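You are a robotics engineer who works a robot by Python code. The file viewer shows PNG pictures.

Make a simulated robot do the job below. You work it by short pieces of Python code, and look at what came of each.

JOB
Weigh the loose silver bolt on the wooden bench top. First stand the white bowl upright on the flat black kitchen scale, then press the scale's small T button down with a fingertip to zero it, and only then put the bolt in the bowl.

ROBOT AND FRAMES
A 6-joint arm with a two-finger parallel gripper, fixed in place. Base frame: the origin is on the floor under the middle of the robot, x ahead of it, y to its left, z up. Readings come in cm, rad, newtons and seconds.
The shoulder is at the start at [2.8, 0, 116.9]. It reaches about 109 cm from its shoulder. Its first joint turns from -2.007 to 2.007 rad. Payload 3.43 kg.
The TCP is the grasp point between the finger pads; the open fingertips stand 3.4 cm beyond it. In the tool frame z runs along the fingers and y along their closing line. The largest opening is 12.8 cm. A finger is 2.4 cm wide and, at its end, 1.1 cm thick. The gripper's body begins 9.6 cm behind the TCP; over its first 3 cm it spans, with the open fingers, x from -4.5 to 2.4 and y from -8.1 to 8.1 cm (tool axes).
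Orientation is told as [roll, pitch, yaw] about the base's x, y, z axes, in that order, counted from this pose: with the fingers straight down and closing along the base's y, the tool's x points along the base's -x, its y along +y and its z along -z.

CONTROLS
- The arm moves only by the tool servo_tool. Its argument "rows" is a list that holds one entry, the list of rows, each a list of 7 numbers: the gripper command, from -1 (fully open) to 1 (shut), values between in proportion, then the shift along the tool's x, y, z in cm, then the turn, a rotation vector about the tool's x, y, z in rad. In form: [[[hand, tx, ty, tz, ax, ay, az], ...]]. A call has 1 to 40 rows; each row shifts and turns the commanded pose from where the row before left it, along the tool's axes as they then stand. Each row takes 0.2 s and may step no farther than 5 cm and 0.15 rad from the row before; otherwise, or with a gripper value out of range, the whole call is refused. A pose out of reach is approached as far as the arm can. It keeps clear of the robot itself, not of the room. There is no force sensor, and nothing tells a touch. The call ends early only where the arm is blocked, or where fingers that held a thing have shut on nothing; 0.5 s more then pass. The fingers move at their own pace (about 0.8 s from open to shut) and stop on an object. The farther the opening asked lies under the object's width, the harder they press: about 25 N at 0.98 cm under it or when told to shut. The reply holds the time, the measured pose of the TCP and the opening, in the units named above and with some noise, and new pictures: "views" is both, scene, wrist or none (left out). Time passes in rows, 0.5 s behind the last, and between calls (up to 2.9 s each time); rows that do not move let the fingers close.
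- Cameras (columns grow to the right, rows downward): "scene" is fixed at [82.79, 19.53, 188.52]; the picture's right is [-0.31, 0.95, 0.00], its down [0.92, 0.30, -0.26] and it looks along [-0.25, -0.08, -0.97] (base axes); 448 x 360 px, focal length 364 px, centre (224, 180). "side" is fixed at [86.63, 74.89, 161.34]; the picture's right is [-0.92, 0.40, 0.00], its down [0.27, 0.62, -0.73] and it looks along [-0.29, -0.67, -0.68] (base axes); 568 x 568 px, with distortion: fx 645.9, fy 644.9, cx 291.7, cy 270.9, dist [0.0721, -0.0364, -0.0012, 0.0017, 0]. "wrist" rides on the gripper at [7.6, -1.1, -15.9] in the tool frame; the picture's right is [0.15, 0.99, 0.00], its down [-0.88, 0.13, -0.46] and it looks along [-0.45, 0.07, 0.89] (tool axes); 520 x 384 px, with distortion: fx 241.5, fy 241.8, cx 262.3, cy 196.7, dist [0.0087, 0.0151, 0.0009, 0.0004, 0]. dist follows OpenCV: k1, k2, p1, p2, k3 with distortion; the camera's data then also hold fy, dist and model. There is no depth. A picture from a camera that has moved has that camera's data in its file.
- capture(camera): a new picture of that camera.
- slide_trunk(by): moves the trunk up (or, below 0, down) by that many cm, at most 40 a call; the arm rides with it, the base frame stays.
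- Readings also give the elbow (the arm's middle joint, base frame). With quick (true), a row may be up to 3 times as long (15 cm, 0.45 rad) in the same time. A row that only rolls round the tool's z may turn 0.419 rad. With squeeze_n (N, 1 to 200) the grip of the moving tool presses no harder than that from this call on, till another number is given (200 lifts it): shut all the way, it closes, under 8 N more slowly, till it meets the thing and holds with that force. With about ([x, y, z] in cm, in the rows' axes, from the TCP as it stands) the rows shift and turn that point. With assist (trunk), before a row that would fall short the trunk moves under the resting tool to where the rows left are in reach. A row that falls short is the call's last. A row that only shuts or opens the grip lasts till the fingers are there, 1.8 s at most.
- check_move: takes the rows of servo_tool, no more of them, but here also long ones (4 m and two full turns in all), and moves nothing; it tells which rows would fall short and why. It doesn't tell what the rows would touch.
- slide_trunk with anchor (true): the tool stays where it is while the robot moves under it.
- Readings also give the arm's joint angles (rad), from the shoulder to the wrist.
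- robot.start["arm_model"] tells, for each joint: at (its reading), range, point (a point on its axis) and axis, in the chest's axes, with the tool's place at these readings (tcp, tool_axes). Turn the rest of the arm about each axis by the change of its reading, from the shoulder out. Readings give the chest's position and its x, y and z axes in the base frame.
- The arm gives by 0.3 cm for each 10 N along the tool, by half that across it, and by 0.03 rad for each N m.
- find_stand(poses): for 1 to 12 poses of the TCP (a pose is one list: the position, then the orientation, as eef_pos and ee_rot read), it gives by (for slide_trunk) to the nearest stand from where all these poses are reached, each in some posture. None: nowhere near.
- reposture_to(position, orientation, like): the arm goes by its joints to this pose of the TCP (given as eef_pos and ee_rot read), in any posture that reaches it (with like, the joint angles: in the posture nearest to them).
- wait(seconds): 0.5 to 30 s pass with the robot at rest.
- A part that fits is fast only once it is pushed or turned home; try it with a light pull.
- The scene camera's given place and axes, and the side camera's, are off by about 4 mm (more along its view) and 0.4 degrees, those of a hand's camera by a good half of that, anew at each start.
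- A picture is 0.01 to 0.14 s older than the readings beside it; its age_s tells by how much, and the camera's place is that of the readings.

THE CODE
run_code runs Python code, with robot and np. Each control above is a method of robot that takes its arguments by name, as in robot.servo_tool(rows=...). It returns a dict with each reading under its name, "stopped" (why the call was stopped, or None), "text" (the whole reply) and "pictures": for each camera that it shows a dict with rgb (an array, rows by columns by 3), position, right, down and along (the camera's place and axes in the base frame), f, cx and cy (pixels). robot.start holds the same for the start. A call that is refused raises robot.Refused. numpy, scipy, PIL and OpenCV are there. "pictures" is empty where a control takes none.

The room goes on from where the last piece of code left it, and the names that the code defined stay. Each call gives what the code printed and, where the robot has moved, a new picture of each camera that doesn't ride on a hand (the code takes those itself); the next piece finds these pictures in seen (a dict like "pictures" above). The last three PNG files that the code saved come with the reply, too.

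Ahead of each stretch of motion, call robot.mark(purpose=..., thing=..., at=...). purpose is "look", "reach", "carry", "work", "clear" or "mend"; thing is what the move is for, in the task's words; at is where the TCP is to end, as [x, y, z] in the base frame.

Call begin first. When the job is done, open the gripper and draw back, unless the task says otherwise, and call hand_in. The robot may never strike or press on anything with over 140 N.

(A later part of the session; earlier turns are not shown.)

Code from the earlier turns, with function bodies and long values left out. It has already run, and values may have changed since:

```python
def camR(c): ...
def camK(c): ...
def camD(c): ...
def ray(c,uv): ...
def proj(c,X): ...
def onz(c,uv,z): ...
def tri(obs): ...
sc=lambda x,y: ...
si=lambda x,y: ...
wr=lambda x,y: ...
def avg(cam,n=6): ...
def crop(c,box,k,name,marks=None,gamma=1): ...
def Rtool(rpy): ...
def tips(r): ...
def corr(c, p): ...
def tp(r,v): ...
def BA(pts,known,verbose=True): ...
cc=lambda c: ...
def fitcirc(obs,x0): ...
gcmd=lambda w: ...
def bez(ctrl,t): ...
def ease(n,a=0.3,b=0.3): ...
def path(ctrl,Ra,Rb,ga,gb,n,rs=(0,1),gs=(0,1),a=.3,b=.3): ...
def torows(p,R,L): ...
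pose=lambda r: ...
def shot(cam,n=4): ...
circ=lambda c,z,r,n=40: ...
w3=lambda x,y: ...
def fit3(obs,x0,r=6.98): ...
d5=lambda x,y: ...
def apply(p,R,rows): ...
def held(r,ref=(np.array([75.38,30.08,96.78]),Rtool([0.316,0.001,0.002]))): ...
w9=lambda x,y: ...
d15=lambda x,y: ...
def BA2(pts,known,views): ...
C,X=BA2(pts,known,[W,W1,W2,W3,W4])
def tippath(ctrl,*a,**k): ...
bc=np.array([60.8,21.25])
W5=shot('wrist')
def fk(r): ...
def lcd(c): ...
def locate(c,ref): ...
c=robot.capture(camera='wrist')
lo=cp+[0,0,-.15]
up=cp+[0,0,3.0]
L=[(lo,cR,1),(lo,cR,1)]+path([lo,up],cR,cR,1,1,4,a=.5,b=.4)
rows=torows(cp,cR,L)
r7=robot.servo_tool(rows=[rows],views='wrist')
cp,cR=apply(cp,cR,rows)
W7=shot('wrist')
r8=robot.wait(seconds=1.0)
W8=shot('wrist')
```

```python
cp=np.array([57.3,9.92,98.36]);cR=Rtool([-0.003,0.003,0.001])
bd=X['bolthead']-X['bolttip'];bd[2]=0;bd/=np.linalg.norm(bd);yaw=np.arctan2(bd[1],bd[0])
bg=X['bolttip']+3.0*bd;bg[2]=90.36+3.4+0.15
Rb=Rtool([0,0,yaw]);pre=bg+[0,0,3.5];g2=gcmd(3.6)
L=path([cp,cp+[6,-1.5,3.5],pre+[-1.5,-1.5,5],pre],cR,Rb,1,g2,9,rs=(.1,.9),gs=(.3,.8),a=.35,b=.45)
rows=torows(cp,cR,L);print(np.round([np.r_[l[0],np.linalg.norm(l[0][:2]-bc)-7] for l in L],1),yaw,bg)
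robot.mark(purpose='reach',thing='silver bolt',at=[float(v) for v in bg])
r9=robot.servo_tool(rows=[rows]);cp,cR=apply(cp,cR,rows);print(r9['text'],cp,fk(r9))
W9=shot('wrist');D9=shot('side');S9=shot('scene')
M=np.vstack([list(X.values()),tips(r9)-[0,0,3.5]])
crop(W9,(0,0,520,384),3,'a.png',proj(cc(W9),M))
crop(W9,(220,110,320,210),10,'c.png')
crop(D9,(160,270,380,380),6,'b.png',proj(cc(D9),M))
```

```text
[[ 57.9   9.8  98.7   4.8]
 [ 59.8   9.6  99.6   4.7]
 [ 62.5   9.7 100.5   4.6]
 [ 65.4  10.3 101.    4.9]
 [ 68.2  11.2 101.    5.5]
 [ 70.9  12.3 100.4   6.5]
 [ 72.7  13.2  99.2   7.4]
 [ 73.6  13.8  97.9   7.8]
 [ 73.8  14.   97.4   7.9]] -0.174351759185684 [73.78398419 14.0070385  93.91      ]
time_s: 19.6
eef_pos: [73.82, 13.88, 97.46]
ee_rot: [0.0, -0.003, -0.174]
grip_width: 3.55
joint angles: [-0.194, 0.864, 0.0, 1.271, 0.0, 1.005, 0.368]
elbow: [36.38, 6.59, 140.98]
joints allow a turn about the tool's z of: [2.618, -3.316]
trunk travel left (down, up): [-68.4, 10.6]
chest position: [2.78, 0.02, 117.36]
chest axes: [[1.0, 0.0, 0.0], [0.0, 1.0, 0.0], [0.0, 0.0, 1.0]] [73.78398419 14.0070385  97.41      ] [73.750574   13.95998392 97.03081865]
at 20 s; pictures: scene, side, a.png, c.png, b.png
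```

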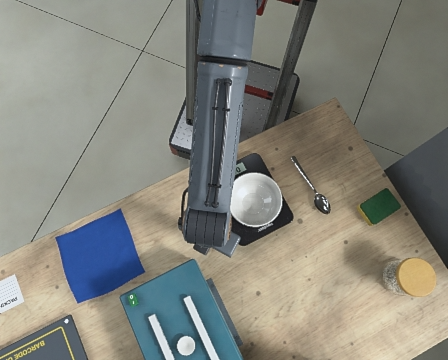

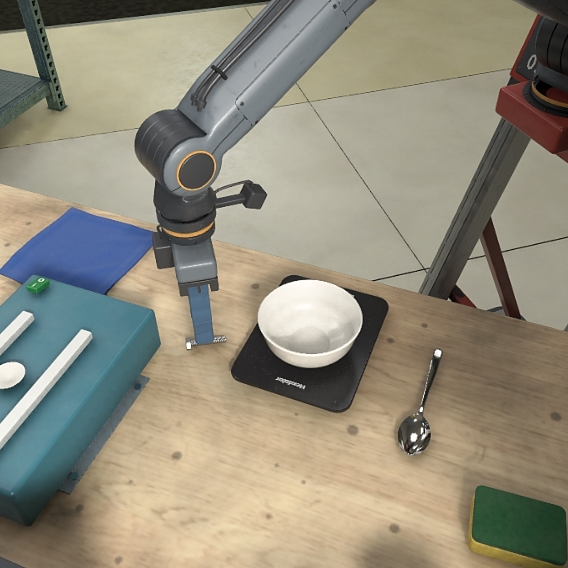

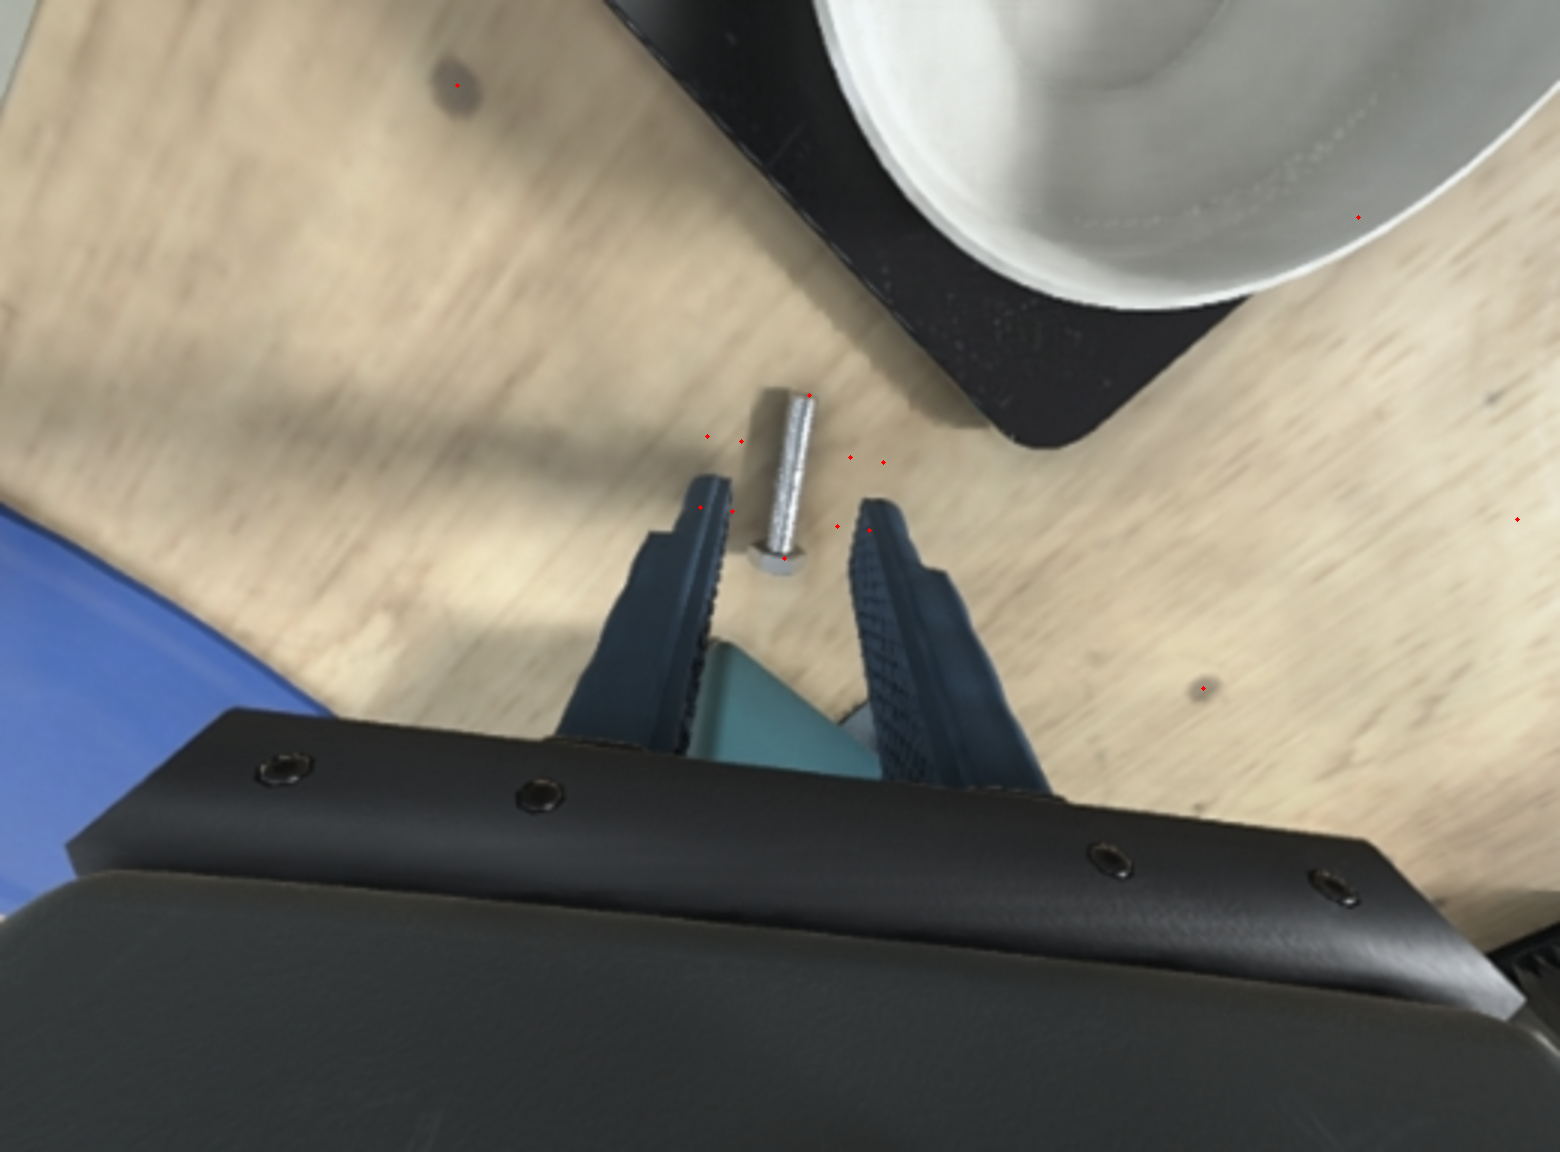

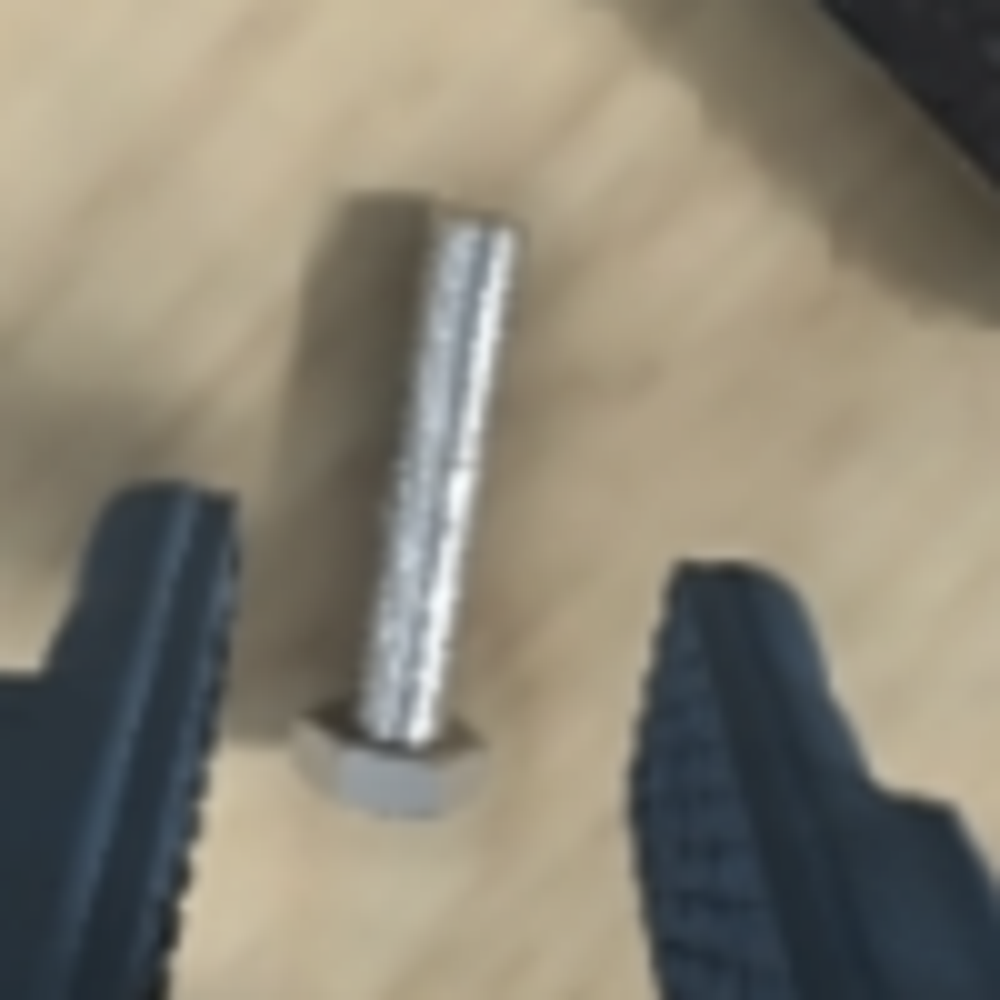

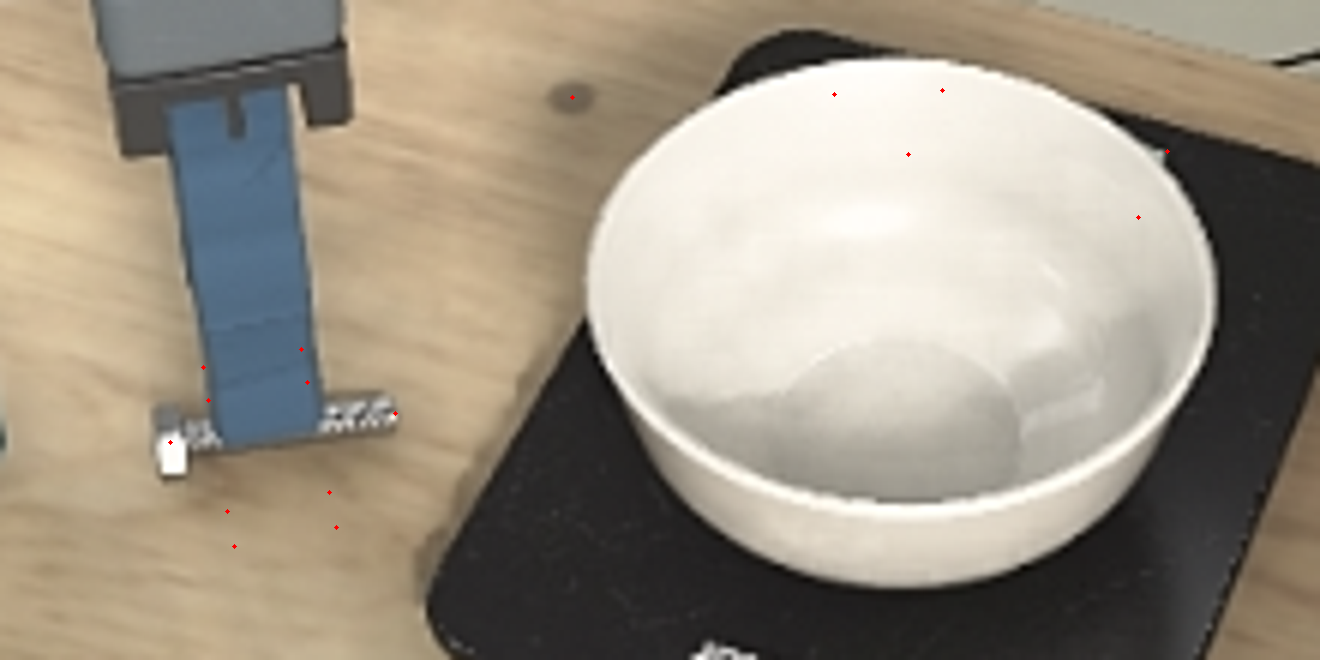

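```python
ht=onz(cc(W9),(220+39.2,110+75.5),91.2);tt=onz(cc(W9),(220+48,110+21.5),90.82);print(ht,tt)
bd=ht-tt;bd[2]=0;bd/=np.linalg.norm(bd);bg=tt+3.0*bd;bg[2]=93.88;print(bg,np.arctan2(bd[1],bd[0]))
cp=np.array([73.79,13.94,97.41])
rows=torows(cp,cR,path([cp,bg],cR,cR,g2,gcmd(2.6),5,gs=(.3,1),a=.35,b=.6))+[[1,0,0,0,0,0,0]]
robot.mark(purpose='reach',thing='silver bolt',at=[float(v) for v in bg])
r10=robot.servo_tool(rows=[rows]);cp,cR=apply(cp,cR,rows);print(r10['text'],cp,fk(r10))
W10=shot('wrist');D10=shot('side')
crop(W10,(200,110,330,230),8,'c.png')
crop(D10,(160,300,260,380),10,'b.png')
d6=lambda x,y:(160+x/6,270+y/6)
print(fitcirc([(cc(D9),[d6(*u) for u in [(586,280),(1218,295),(900,58),(900,521),(700,112),(1130,130)]]),(cc(W9),[w3(*u) for u in [(815,10),(880,165),(1000,275),(1145,310),(1340,260),(1540,115)]]),(cc(W5),[w3(*u) for u in [(1280,513),(1495,680),(1430,825),(1060,580),(950,710)]])],[60,21,98,7]))
```

```text
[76.12000857 13.40235809 91.2       ] [70.86004721 14.37595409 90.82      ]
[73.8099405  13.82994166 93.88      ] -0.18302425608015663
time_s: 21.2
eef_pos: [73.8, 13.89, 94.13]
ee_rot: [0.0, -0.001, -0.174]
grip_width: 0.86
joint angles: [-0.192, 0.911, 0.0, 1.271, 0.0, 0.96, 0.367]
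elbow: [37.76, 6.88, 139.3]
joints allow a turn about the tool's z of: [2.618, -3.316]
trunk travel left (down, up): [-68.4, 10.6]
chest position: [2.79, 0.03, 117.36]
chest axes: [[1.0, 0.0, 0.0], [0.0, 1.0, -0.0001], [0.0, 0.0001, 1.0]] [73.8099405  13.82994166 93.88      ] [73.89872404 13.84711962 93.6274078 ]
(array([60.81665193, 21.26391889, 98.10225961,  7.01735929]), array([-0.05,  0.03,  0.02, -0.01, -0.11,  0.1 ,  0.07,  0.1 ,  0.06,
        0.01,  0.  ,  0.03,  0.01, -0.08, -0.03, -0.02, -0.15]))
at 21 s; pictures: scene, side, c.png, b.png
```

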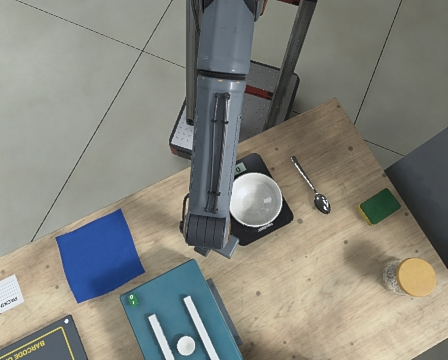

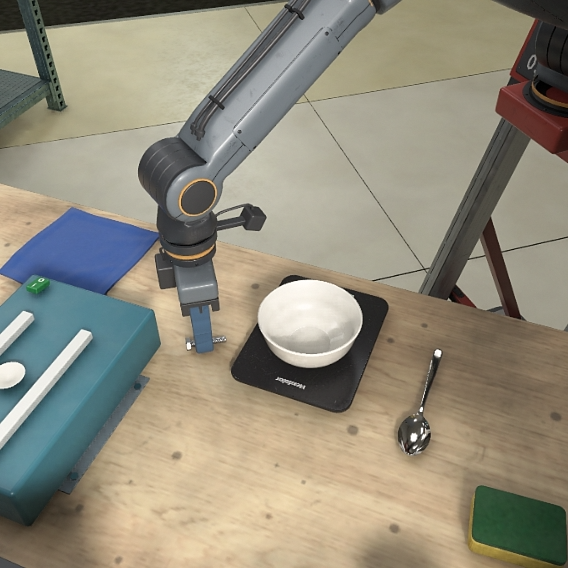

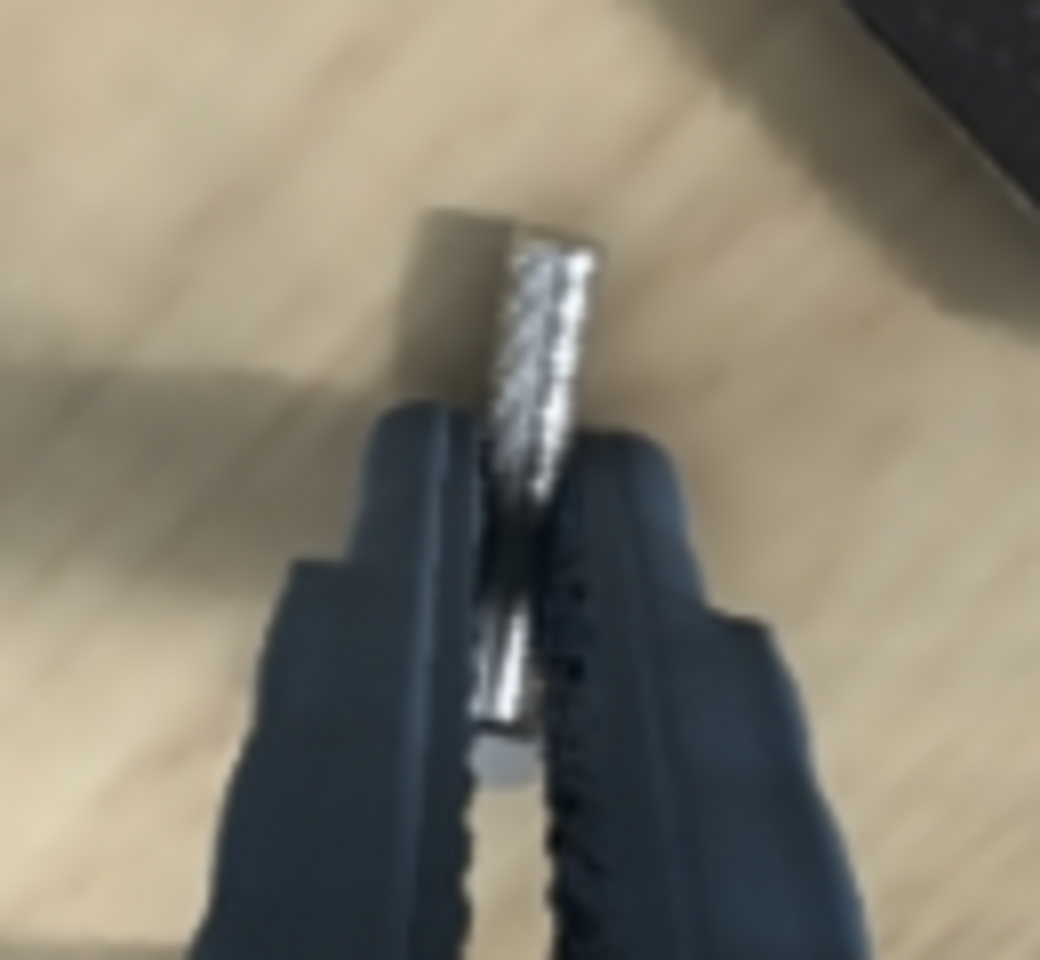

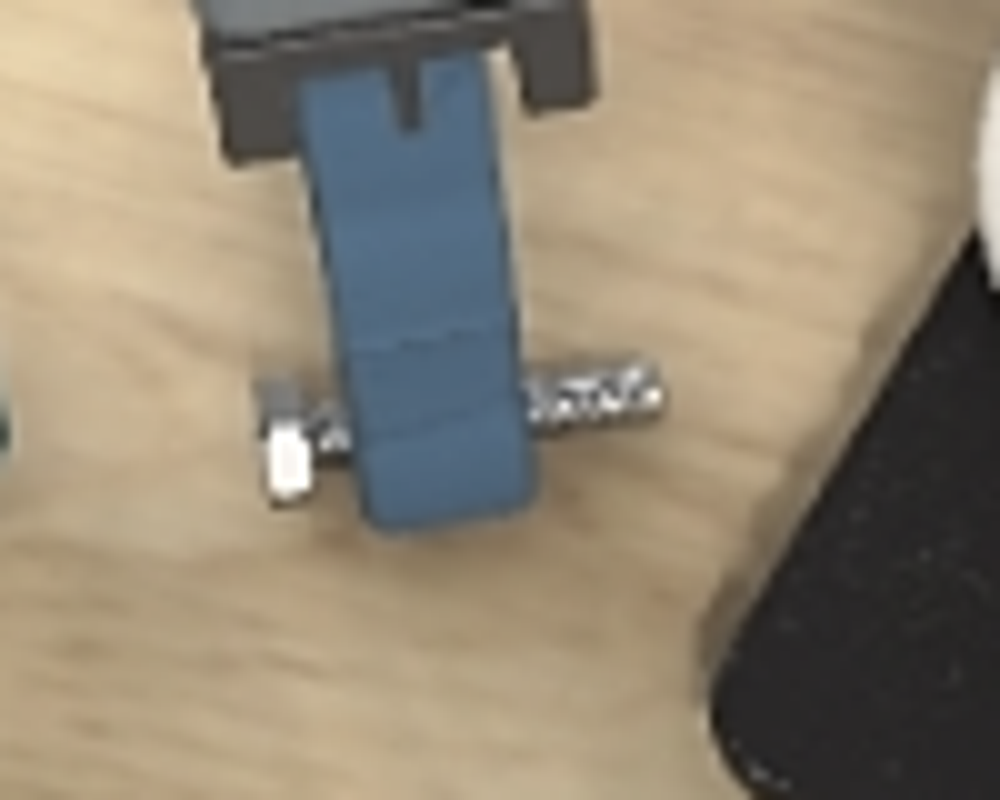

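```python
bc=np.array([60.82,21.26])
dst=np.r_[bc,96.55]+0.18*bd
L=path([cp,cp+[0,0,12],(cp+dst)/2+[0,0,15],dst+[0,0,10],dst],cR,cR,1,1,17,a=.3,b=.55)
clr=[]
for q,Q,g in L:
    F=np.array([q+Q@[x,y,3.65] for x,y in[(3,0),(1.5,0),(0,0),(-1.5,0),(-2.7,1),(-2.7,-1),(1.2,1.6),(-1.2,-1.6)]])
    clr.append(np.min(np.hypot(np.linalg.norm(F[:,:2]-bc,axis=1)-6.9,F[:,2]-98.3)))
print(np.round([np.r_[l[0],c] for l,c in zip(L,clr)],1))
assert min(clr)>2.2
rows=torows(cp,cR,L)
robot.mark(purpose='carry',thing='silver bolt',at=[float(v) for v in dst])
r11=robot.servo_tool(rows=[rows]);cp,cR=apply(cp,cR,rows);print(r11['text'],cp,fk(r11))
W11=shot('wrist');D11=shot('side')
crop(W11,(0,0,520,384),3,'a.png')
crop(D11,(240,260,380,380),8,'b.png')
```

```text
[[ 73.8  13.8  94.3   9.3]
 [ 73.8  13.9  95.4   8.4]
 [ 73.6  13.9  97.1   7. ]
 [ 73.2  14.2  99.3   5.3]
 [ 72.5  14.6 101.6   3.8]
 [ 71.3  15.3 103.8   3. ]
 [ 69.7  16.2 105.4   3.5]
 [ 67.7  17.4 106.3   4.4]
 [ 65.5  18.6 106.1   4.2]
 [ 63.7  19.6 104.9   3.1]
 [ 62.5  20.4 103.2   2.5]
 [ 61.7  20.8 101.5   3.1]
 [ 61.3  21.1  99.8   4.1]
 [ 61.1  21.2  98.4   5.2]
 [ 61.   21.2  97.4   6. ]
 [ 61.   21.2  96.8   6.5]
 [ 61.   21.2  96.6   6.6]]
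time_s: 25.0
eef_pos: [60.92, 21.35, 96.58]
ee_rot: [0.0, -0.001, -0.172]
grip_width: 0.86
joint angles: [-0.351, 0.661, 0.0, 1.681, 0.0, 0.799, 0.525]
elbow: [30.02, 9.86, 147.63]
joints allow a turn about the tool's z of: [2.443, -3.491]
trunk travel left (down, up): [-68.4, 10.6]
chest position: [2.79, 0.03, 117.36]
chest axes: [[1.0, 0.0, 0.0], [0.0, 1.0, -0.0001], [0.0, 0.0001, 1.0]] [60.9969936  21.22723925 96.55      ] [61.02257738 21.34755081 96.17037461]
at 25 s; pictures: scene, side, a.png, b.png
```

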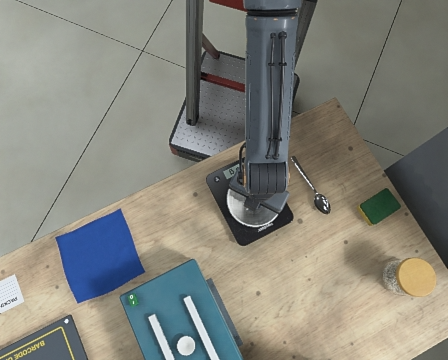

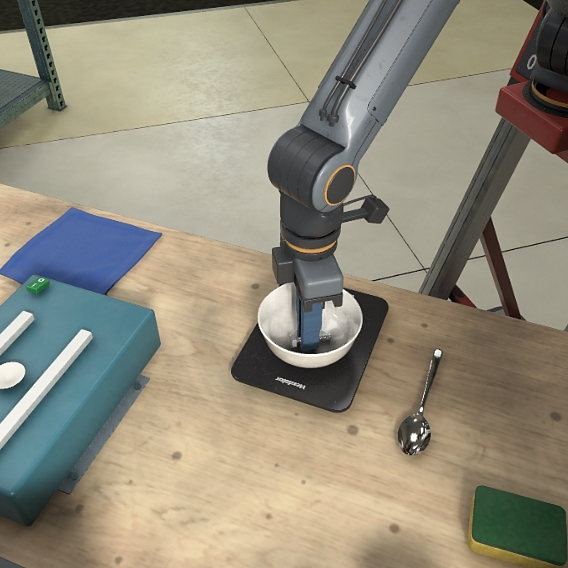

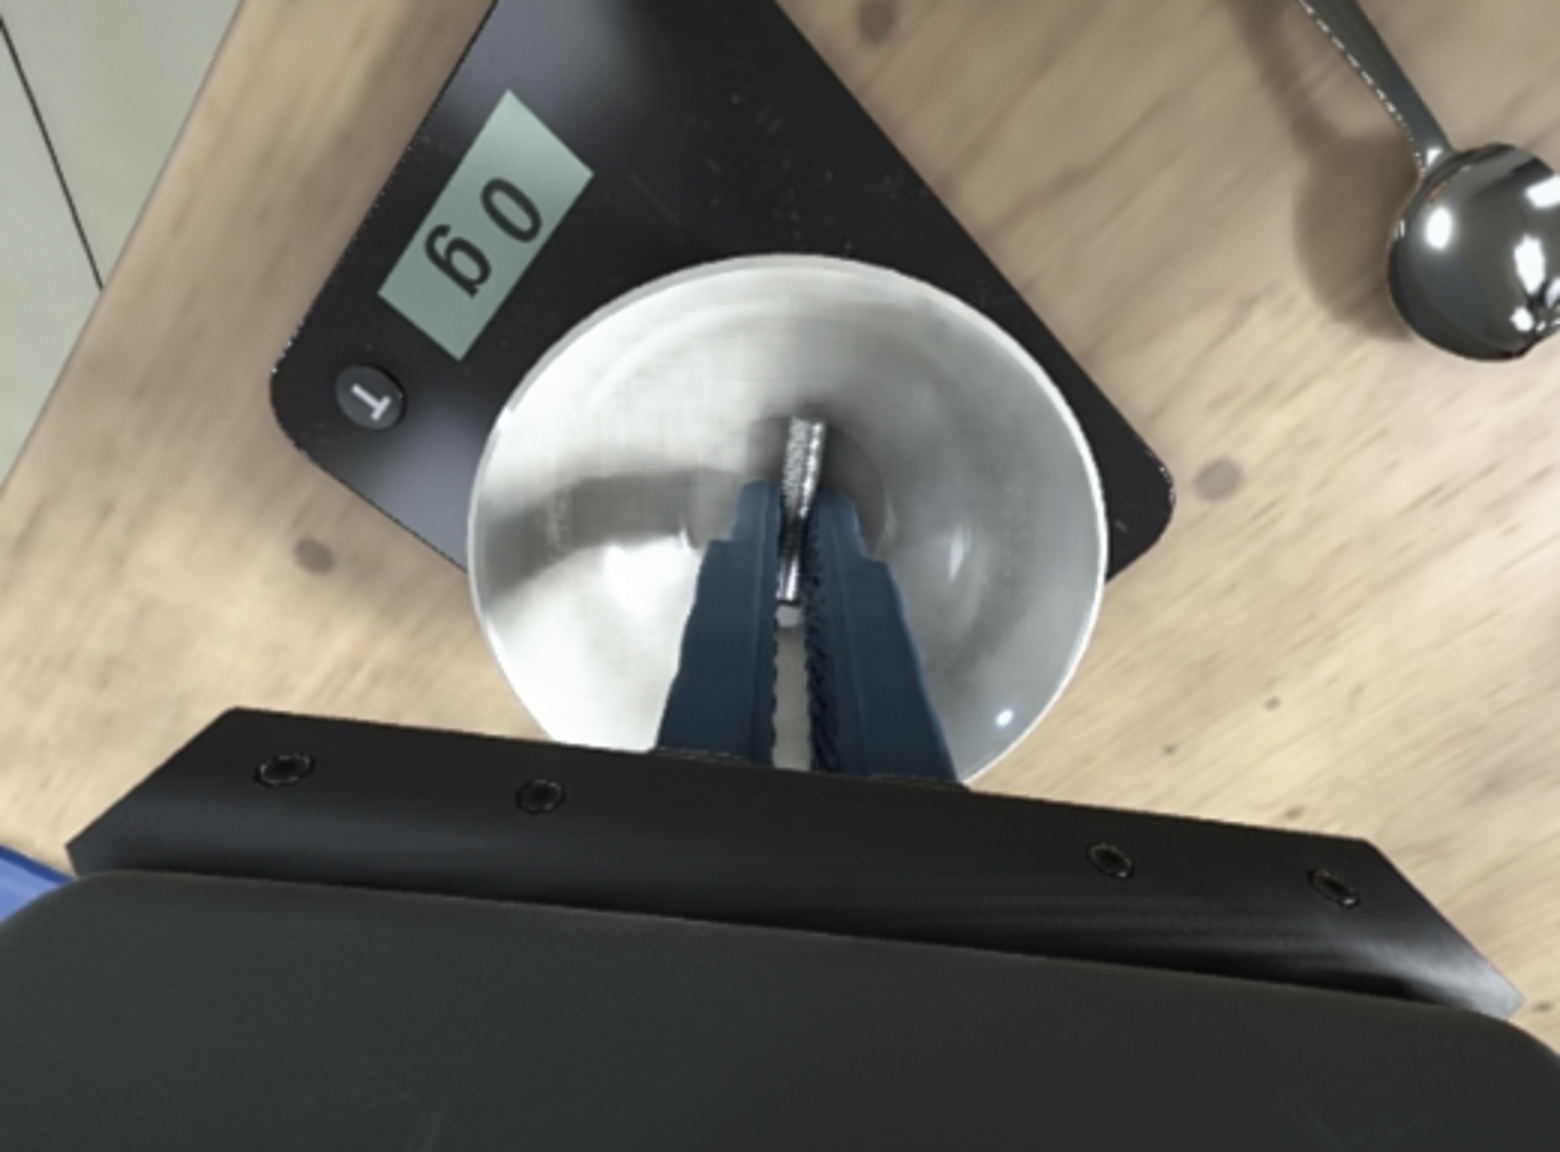

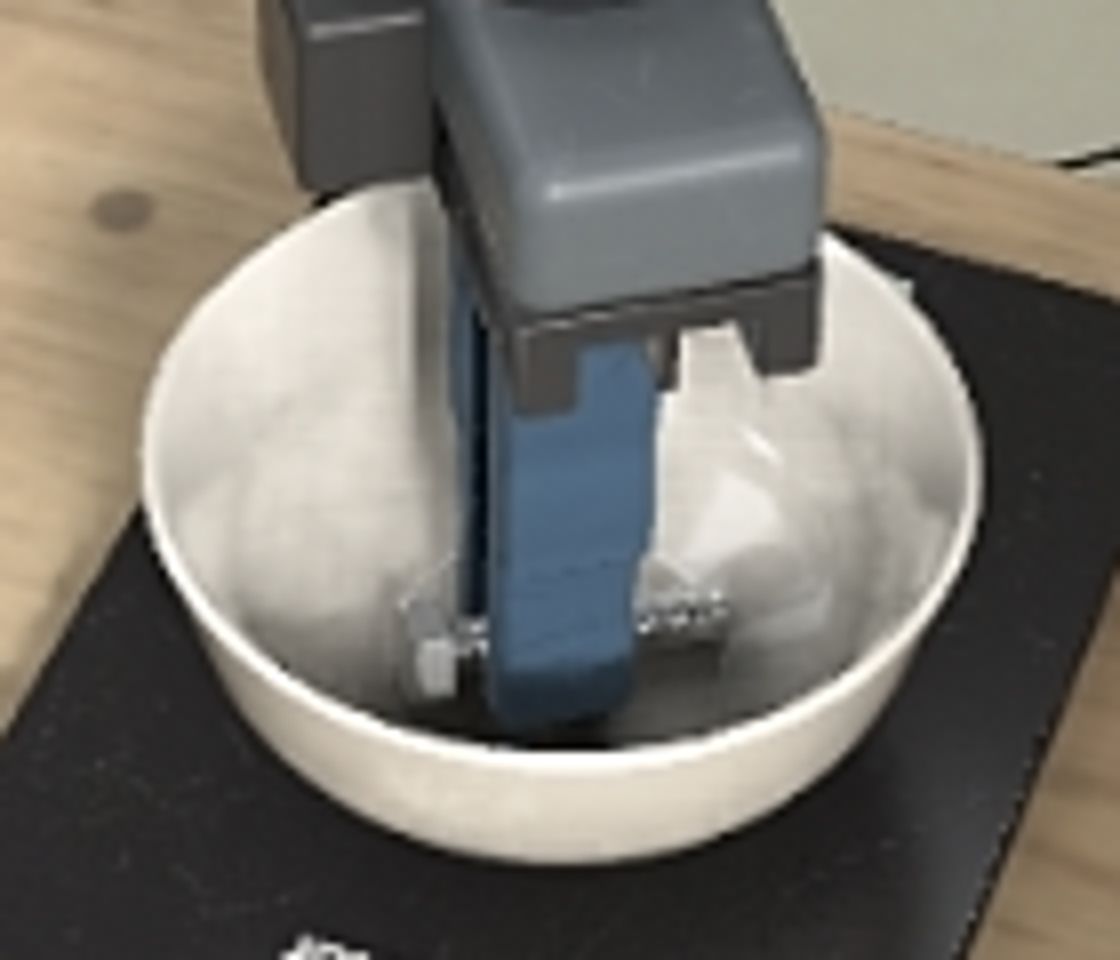

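```python
rows=[[1,0,0,.22,0,0,0]]
robot.mark(purpose='carry',thing='silver bolt',at=[float(v) for v in cp-[0,0,.22]])
r12=robot.servo_tool(rows=[rows]);cp,cR=apply(cp,cR,rows);print(r12['text'],cp,fk(r12))
W12=shot('wrist')
crop(W12,(80,0,400,270),4,'a.png')
```

```text
time_s: 25.4
eef_pos: [60.97, 21.31, 96.5]
ee_rot: [0.0, -0.001, -0.174]
grip_width: 0.86
joint angles: [-0.351, 0.663, 0.0, 1.681, 0.0, 0.799, 0.525]
elbow: [29.8, 10.19, 147.64]
joints allow a turn about the tool's z of: [2.443, -3.491]
trunk travel left (down, up): [-68.4, 10.6]
chest position: [2.78, 0.02, 117.36]
chest axes: [[1.0, 0.0, 0.0001], [0.0, 1.0, 0.0], [-0.0001, 0.0, 1.0]] [60.9969936  21.22723925 96.33      ] [60.97553191 21.32532873 96.05434265]
at 25 s; pictures: scene, side, a.png
```

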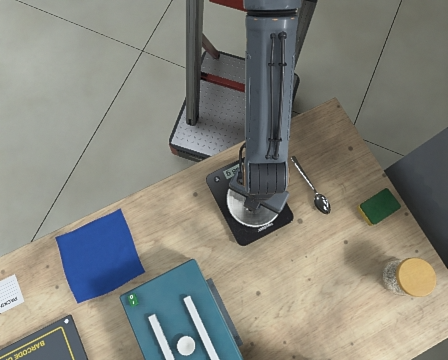

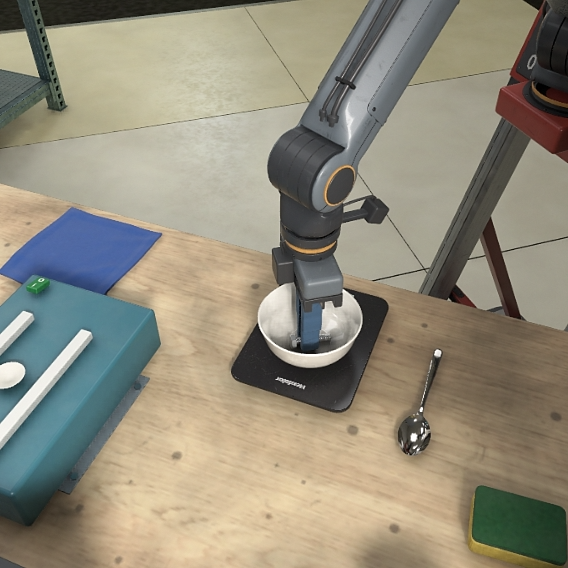

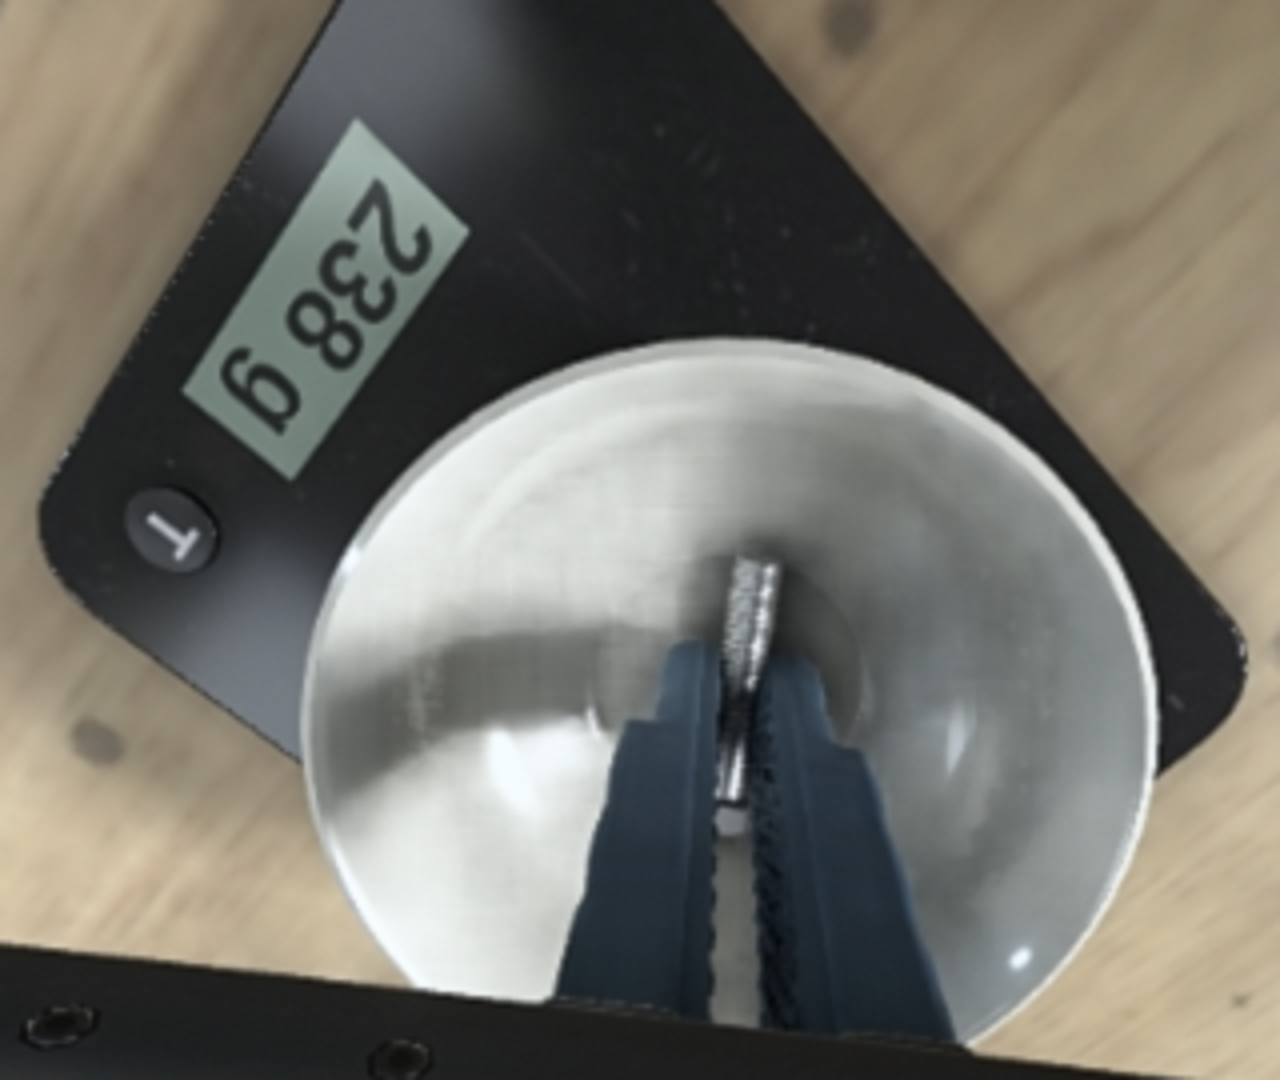

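```python
g3=gcmd(2.2);end=cp+[-4,-3,19]
L=path([cp,cp+[0,0,13],end],cR,cR,g3,-1,9,gs=(.4,.85),a=.45,b=.35)
rows=[[g3,0,0,0,0,0,0]]+torows(cp,cR,L)
robot.mark(purpose='clear',thing='silver bolt',at=[float(v) for v in end])
r13=robot.servo_tool(rows=[rows]);cp,cR=apply(cp,cR,rows);print(r13['text'])
W13=shot('wrist');D13=shot('side')
crop(W13,(160,40,380,220),5,'a.png')
crop(D13,(220,260,400,420),6,'b.png')
```

```text
time_s: 28.3
eef_pos: [56.99, 18.25, 115.45]
ee_rot: [0.002, -0.001, -0.174]
grip_width: 12.8
joint angles: [-0.323, 0.337, 0.0, 1.696, 0.002, 1.108, 0.496]
elbow: [19.6, 5.82, 155.35]
joints allow a turn about the tool's z of: [2.443, -3.491]
trunk travel left (down, up): [-68.4, 10.6]
chest position: [2.79, 0.03, 117.36]
chest axes: [[1.0, 0.0, 0.0], [0.0, 1.0, 0.0], [0.0, 0.0, 1.0]]
at 28 s; pictures: scene, side, a.png, b.png
```

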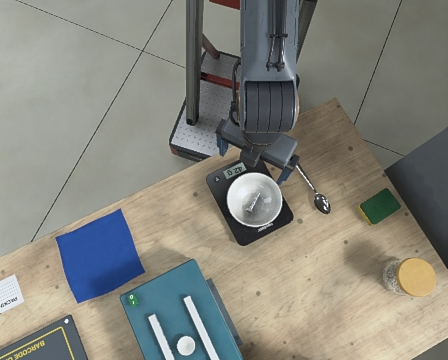

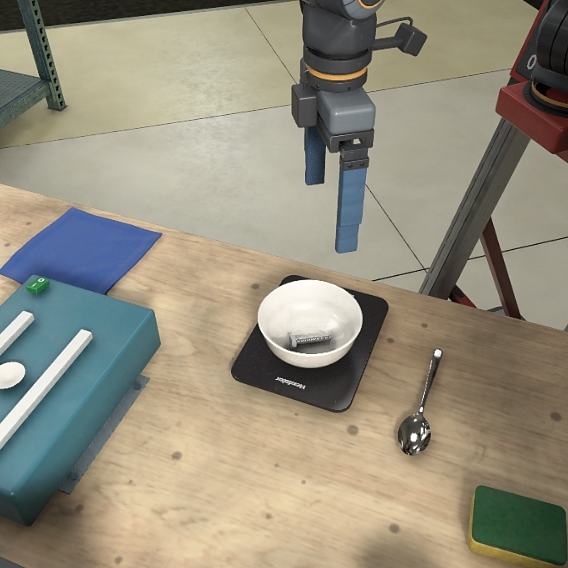

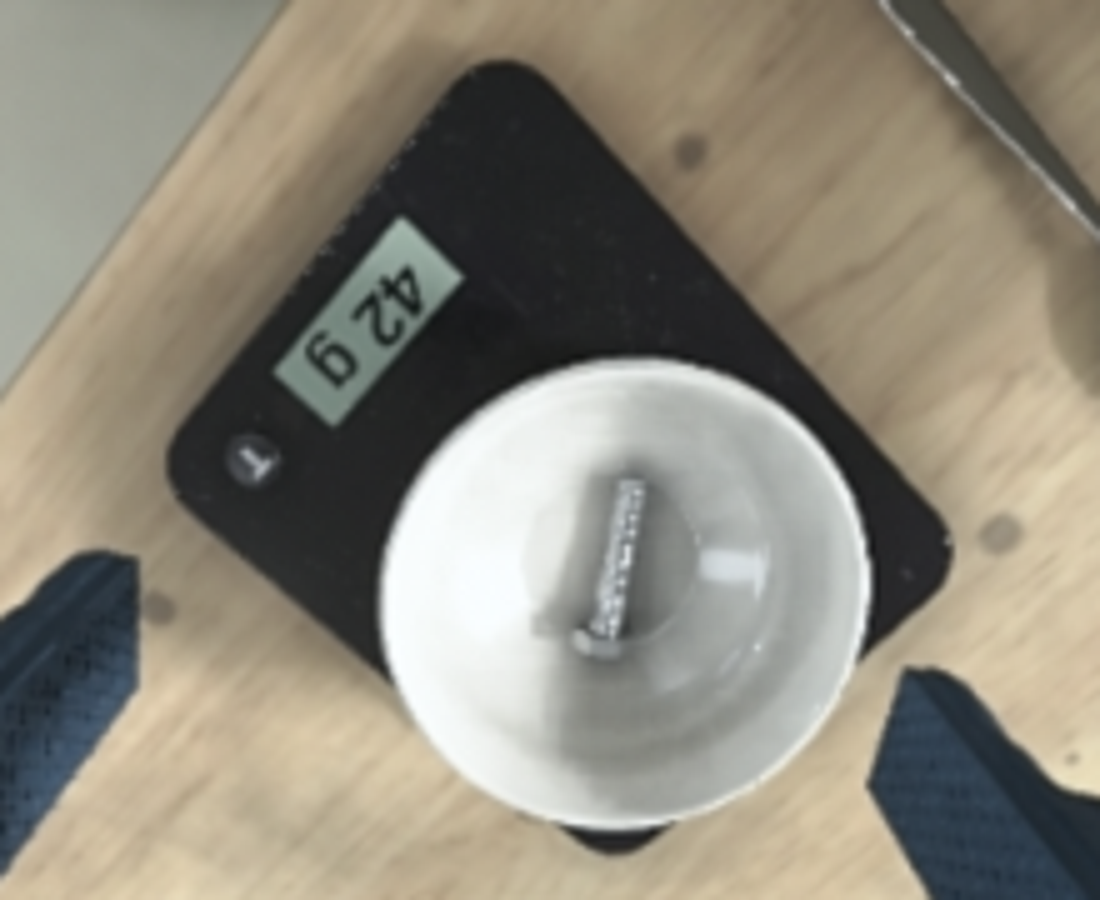

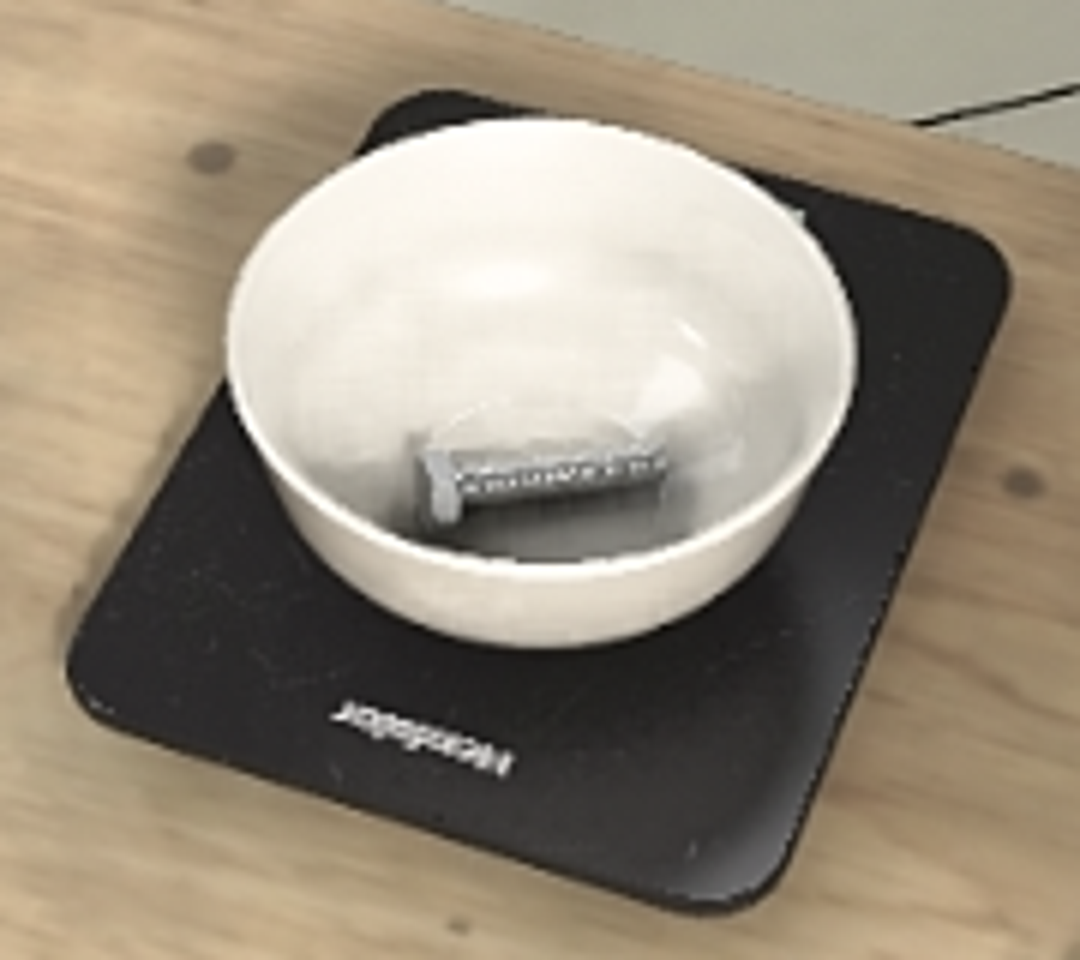

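Request:
hand_in()

```text
Handed in.
```

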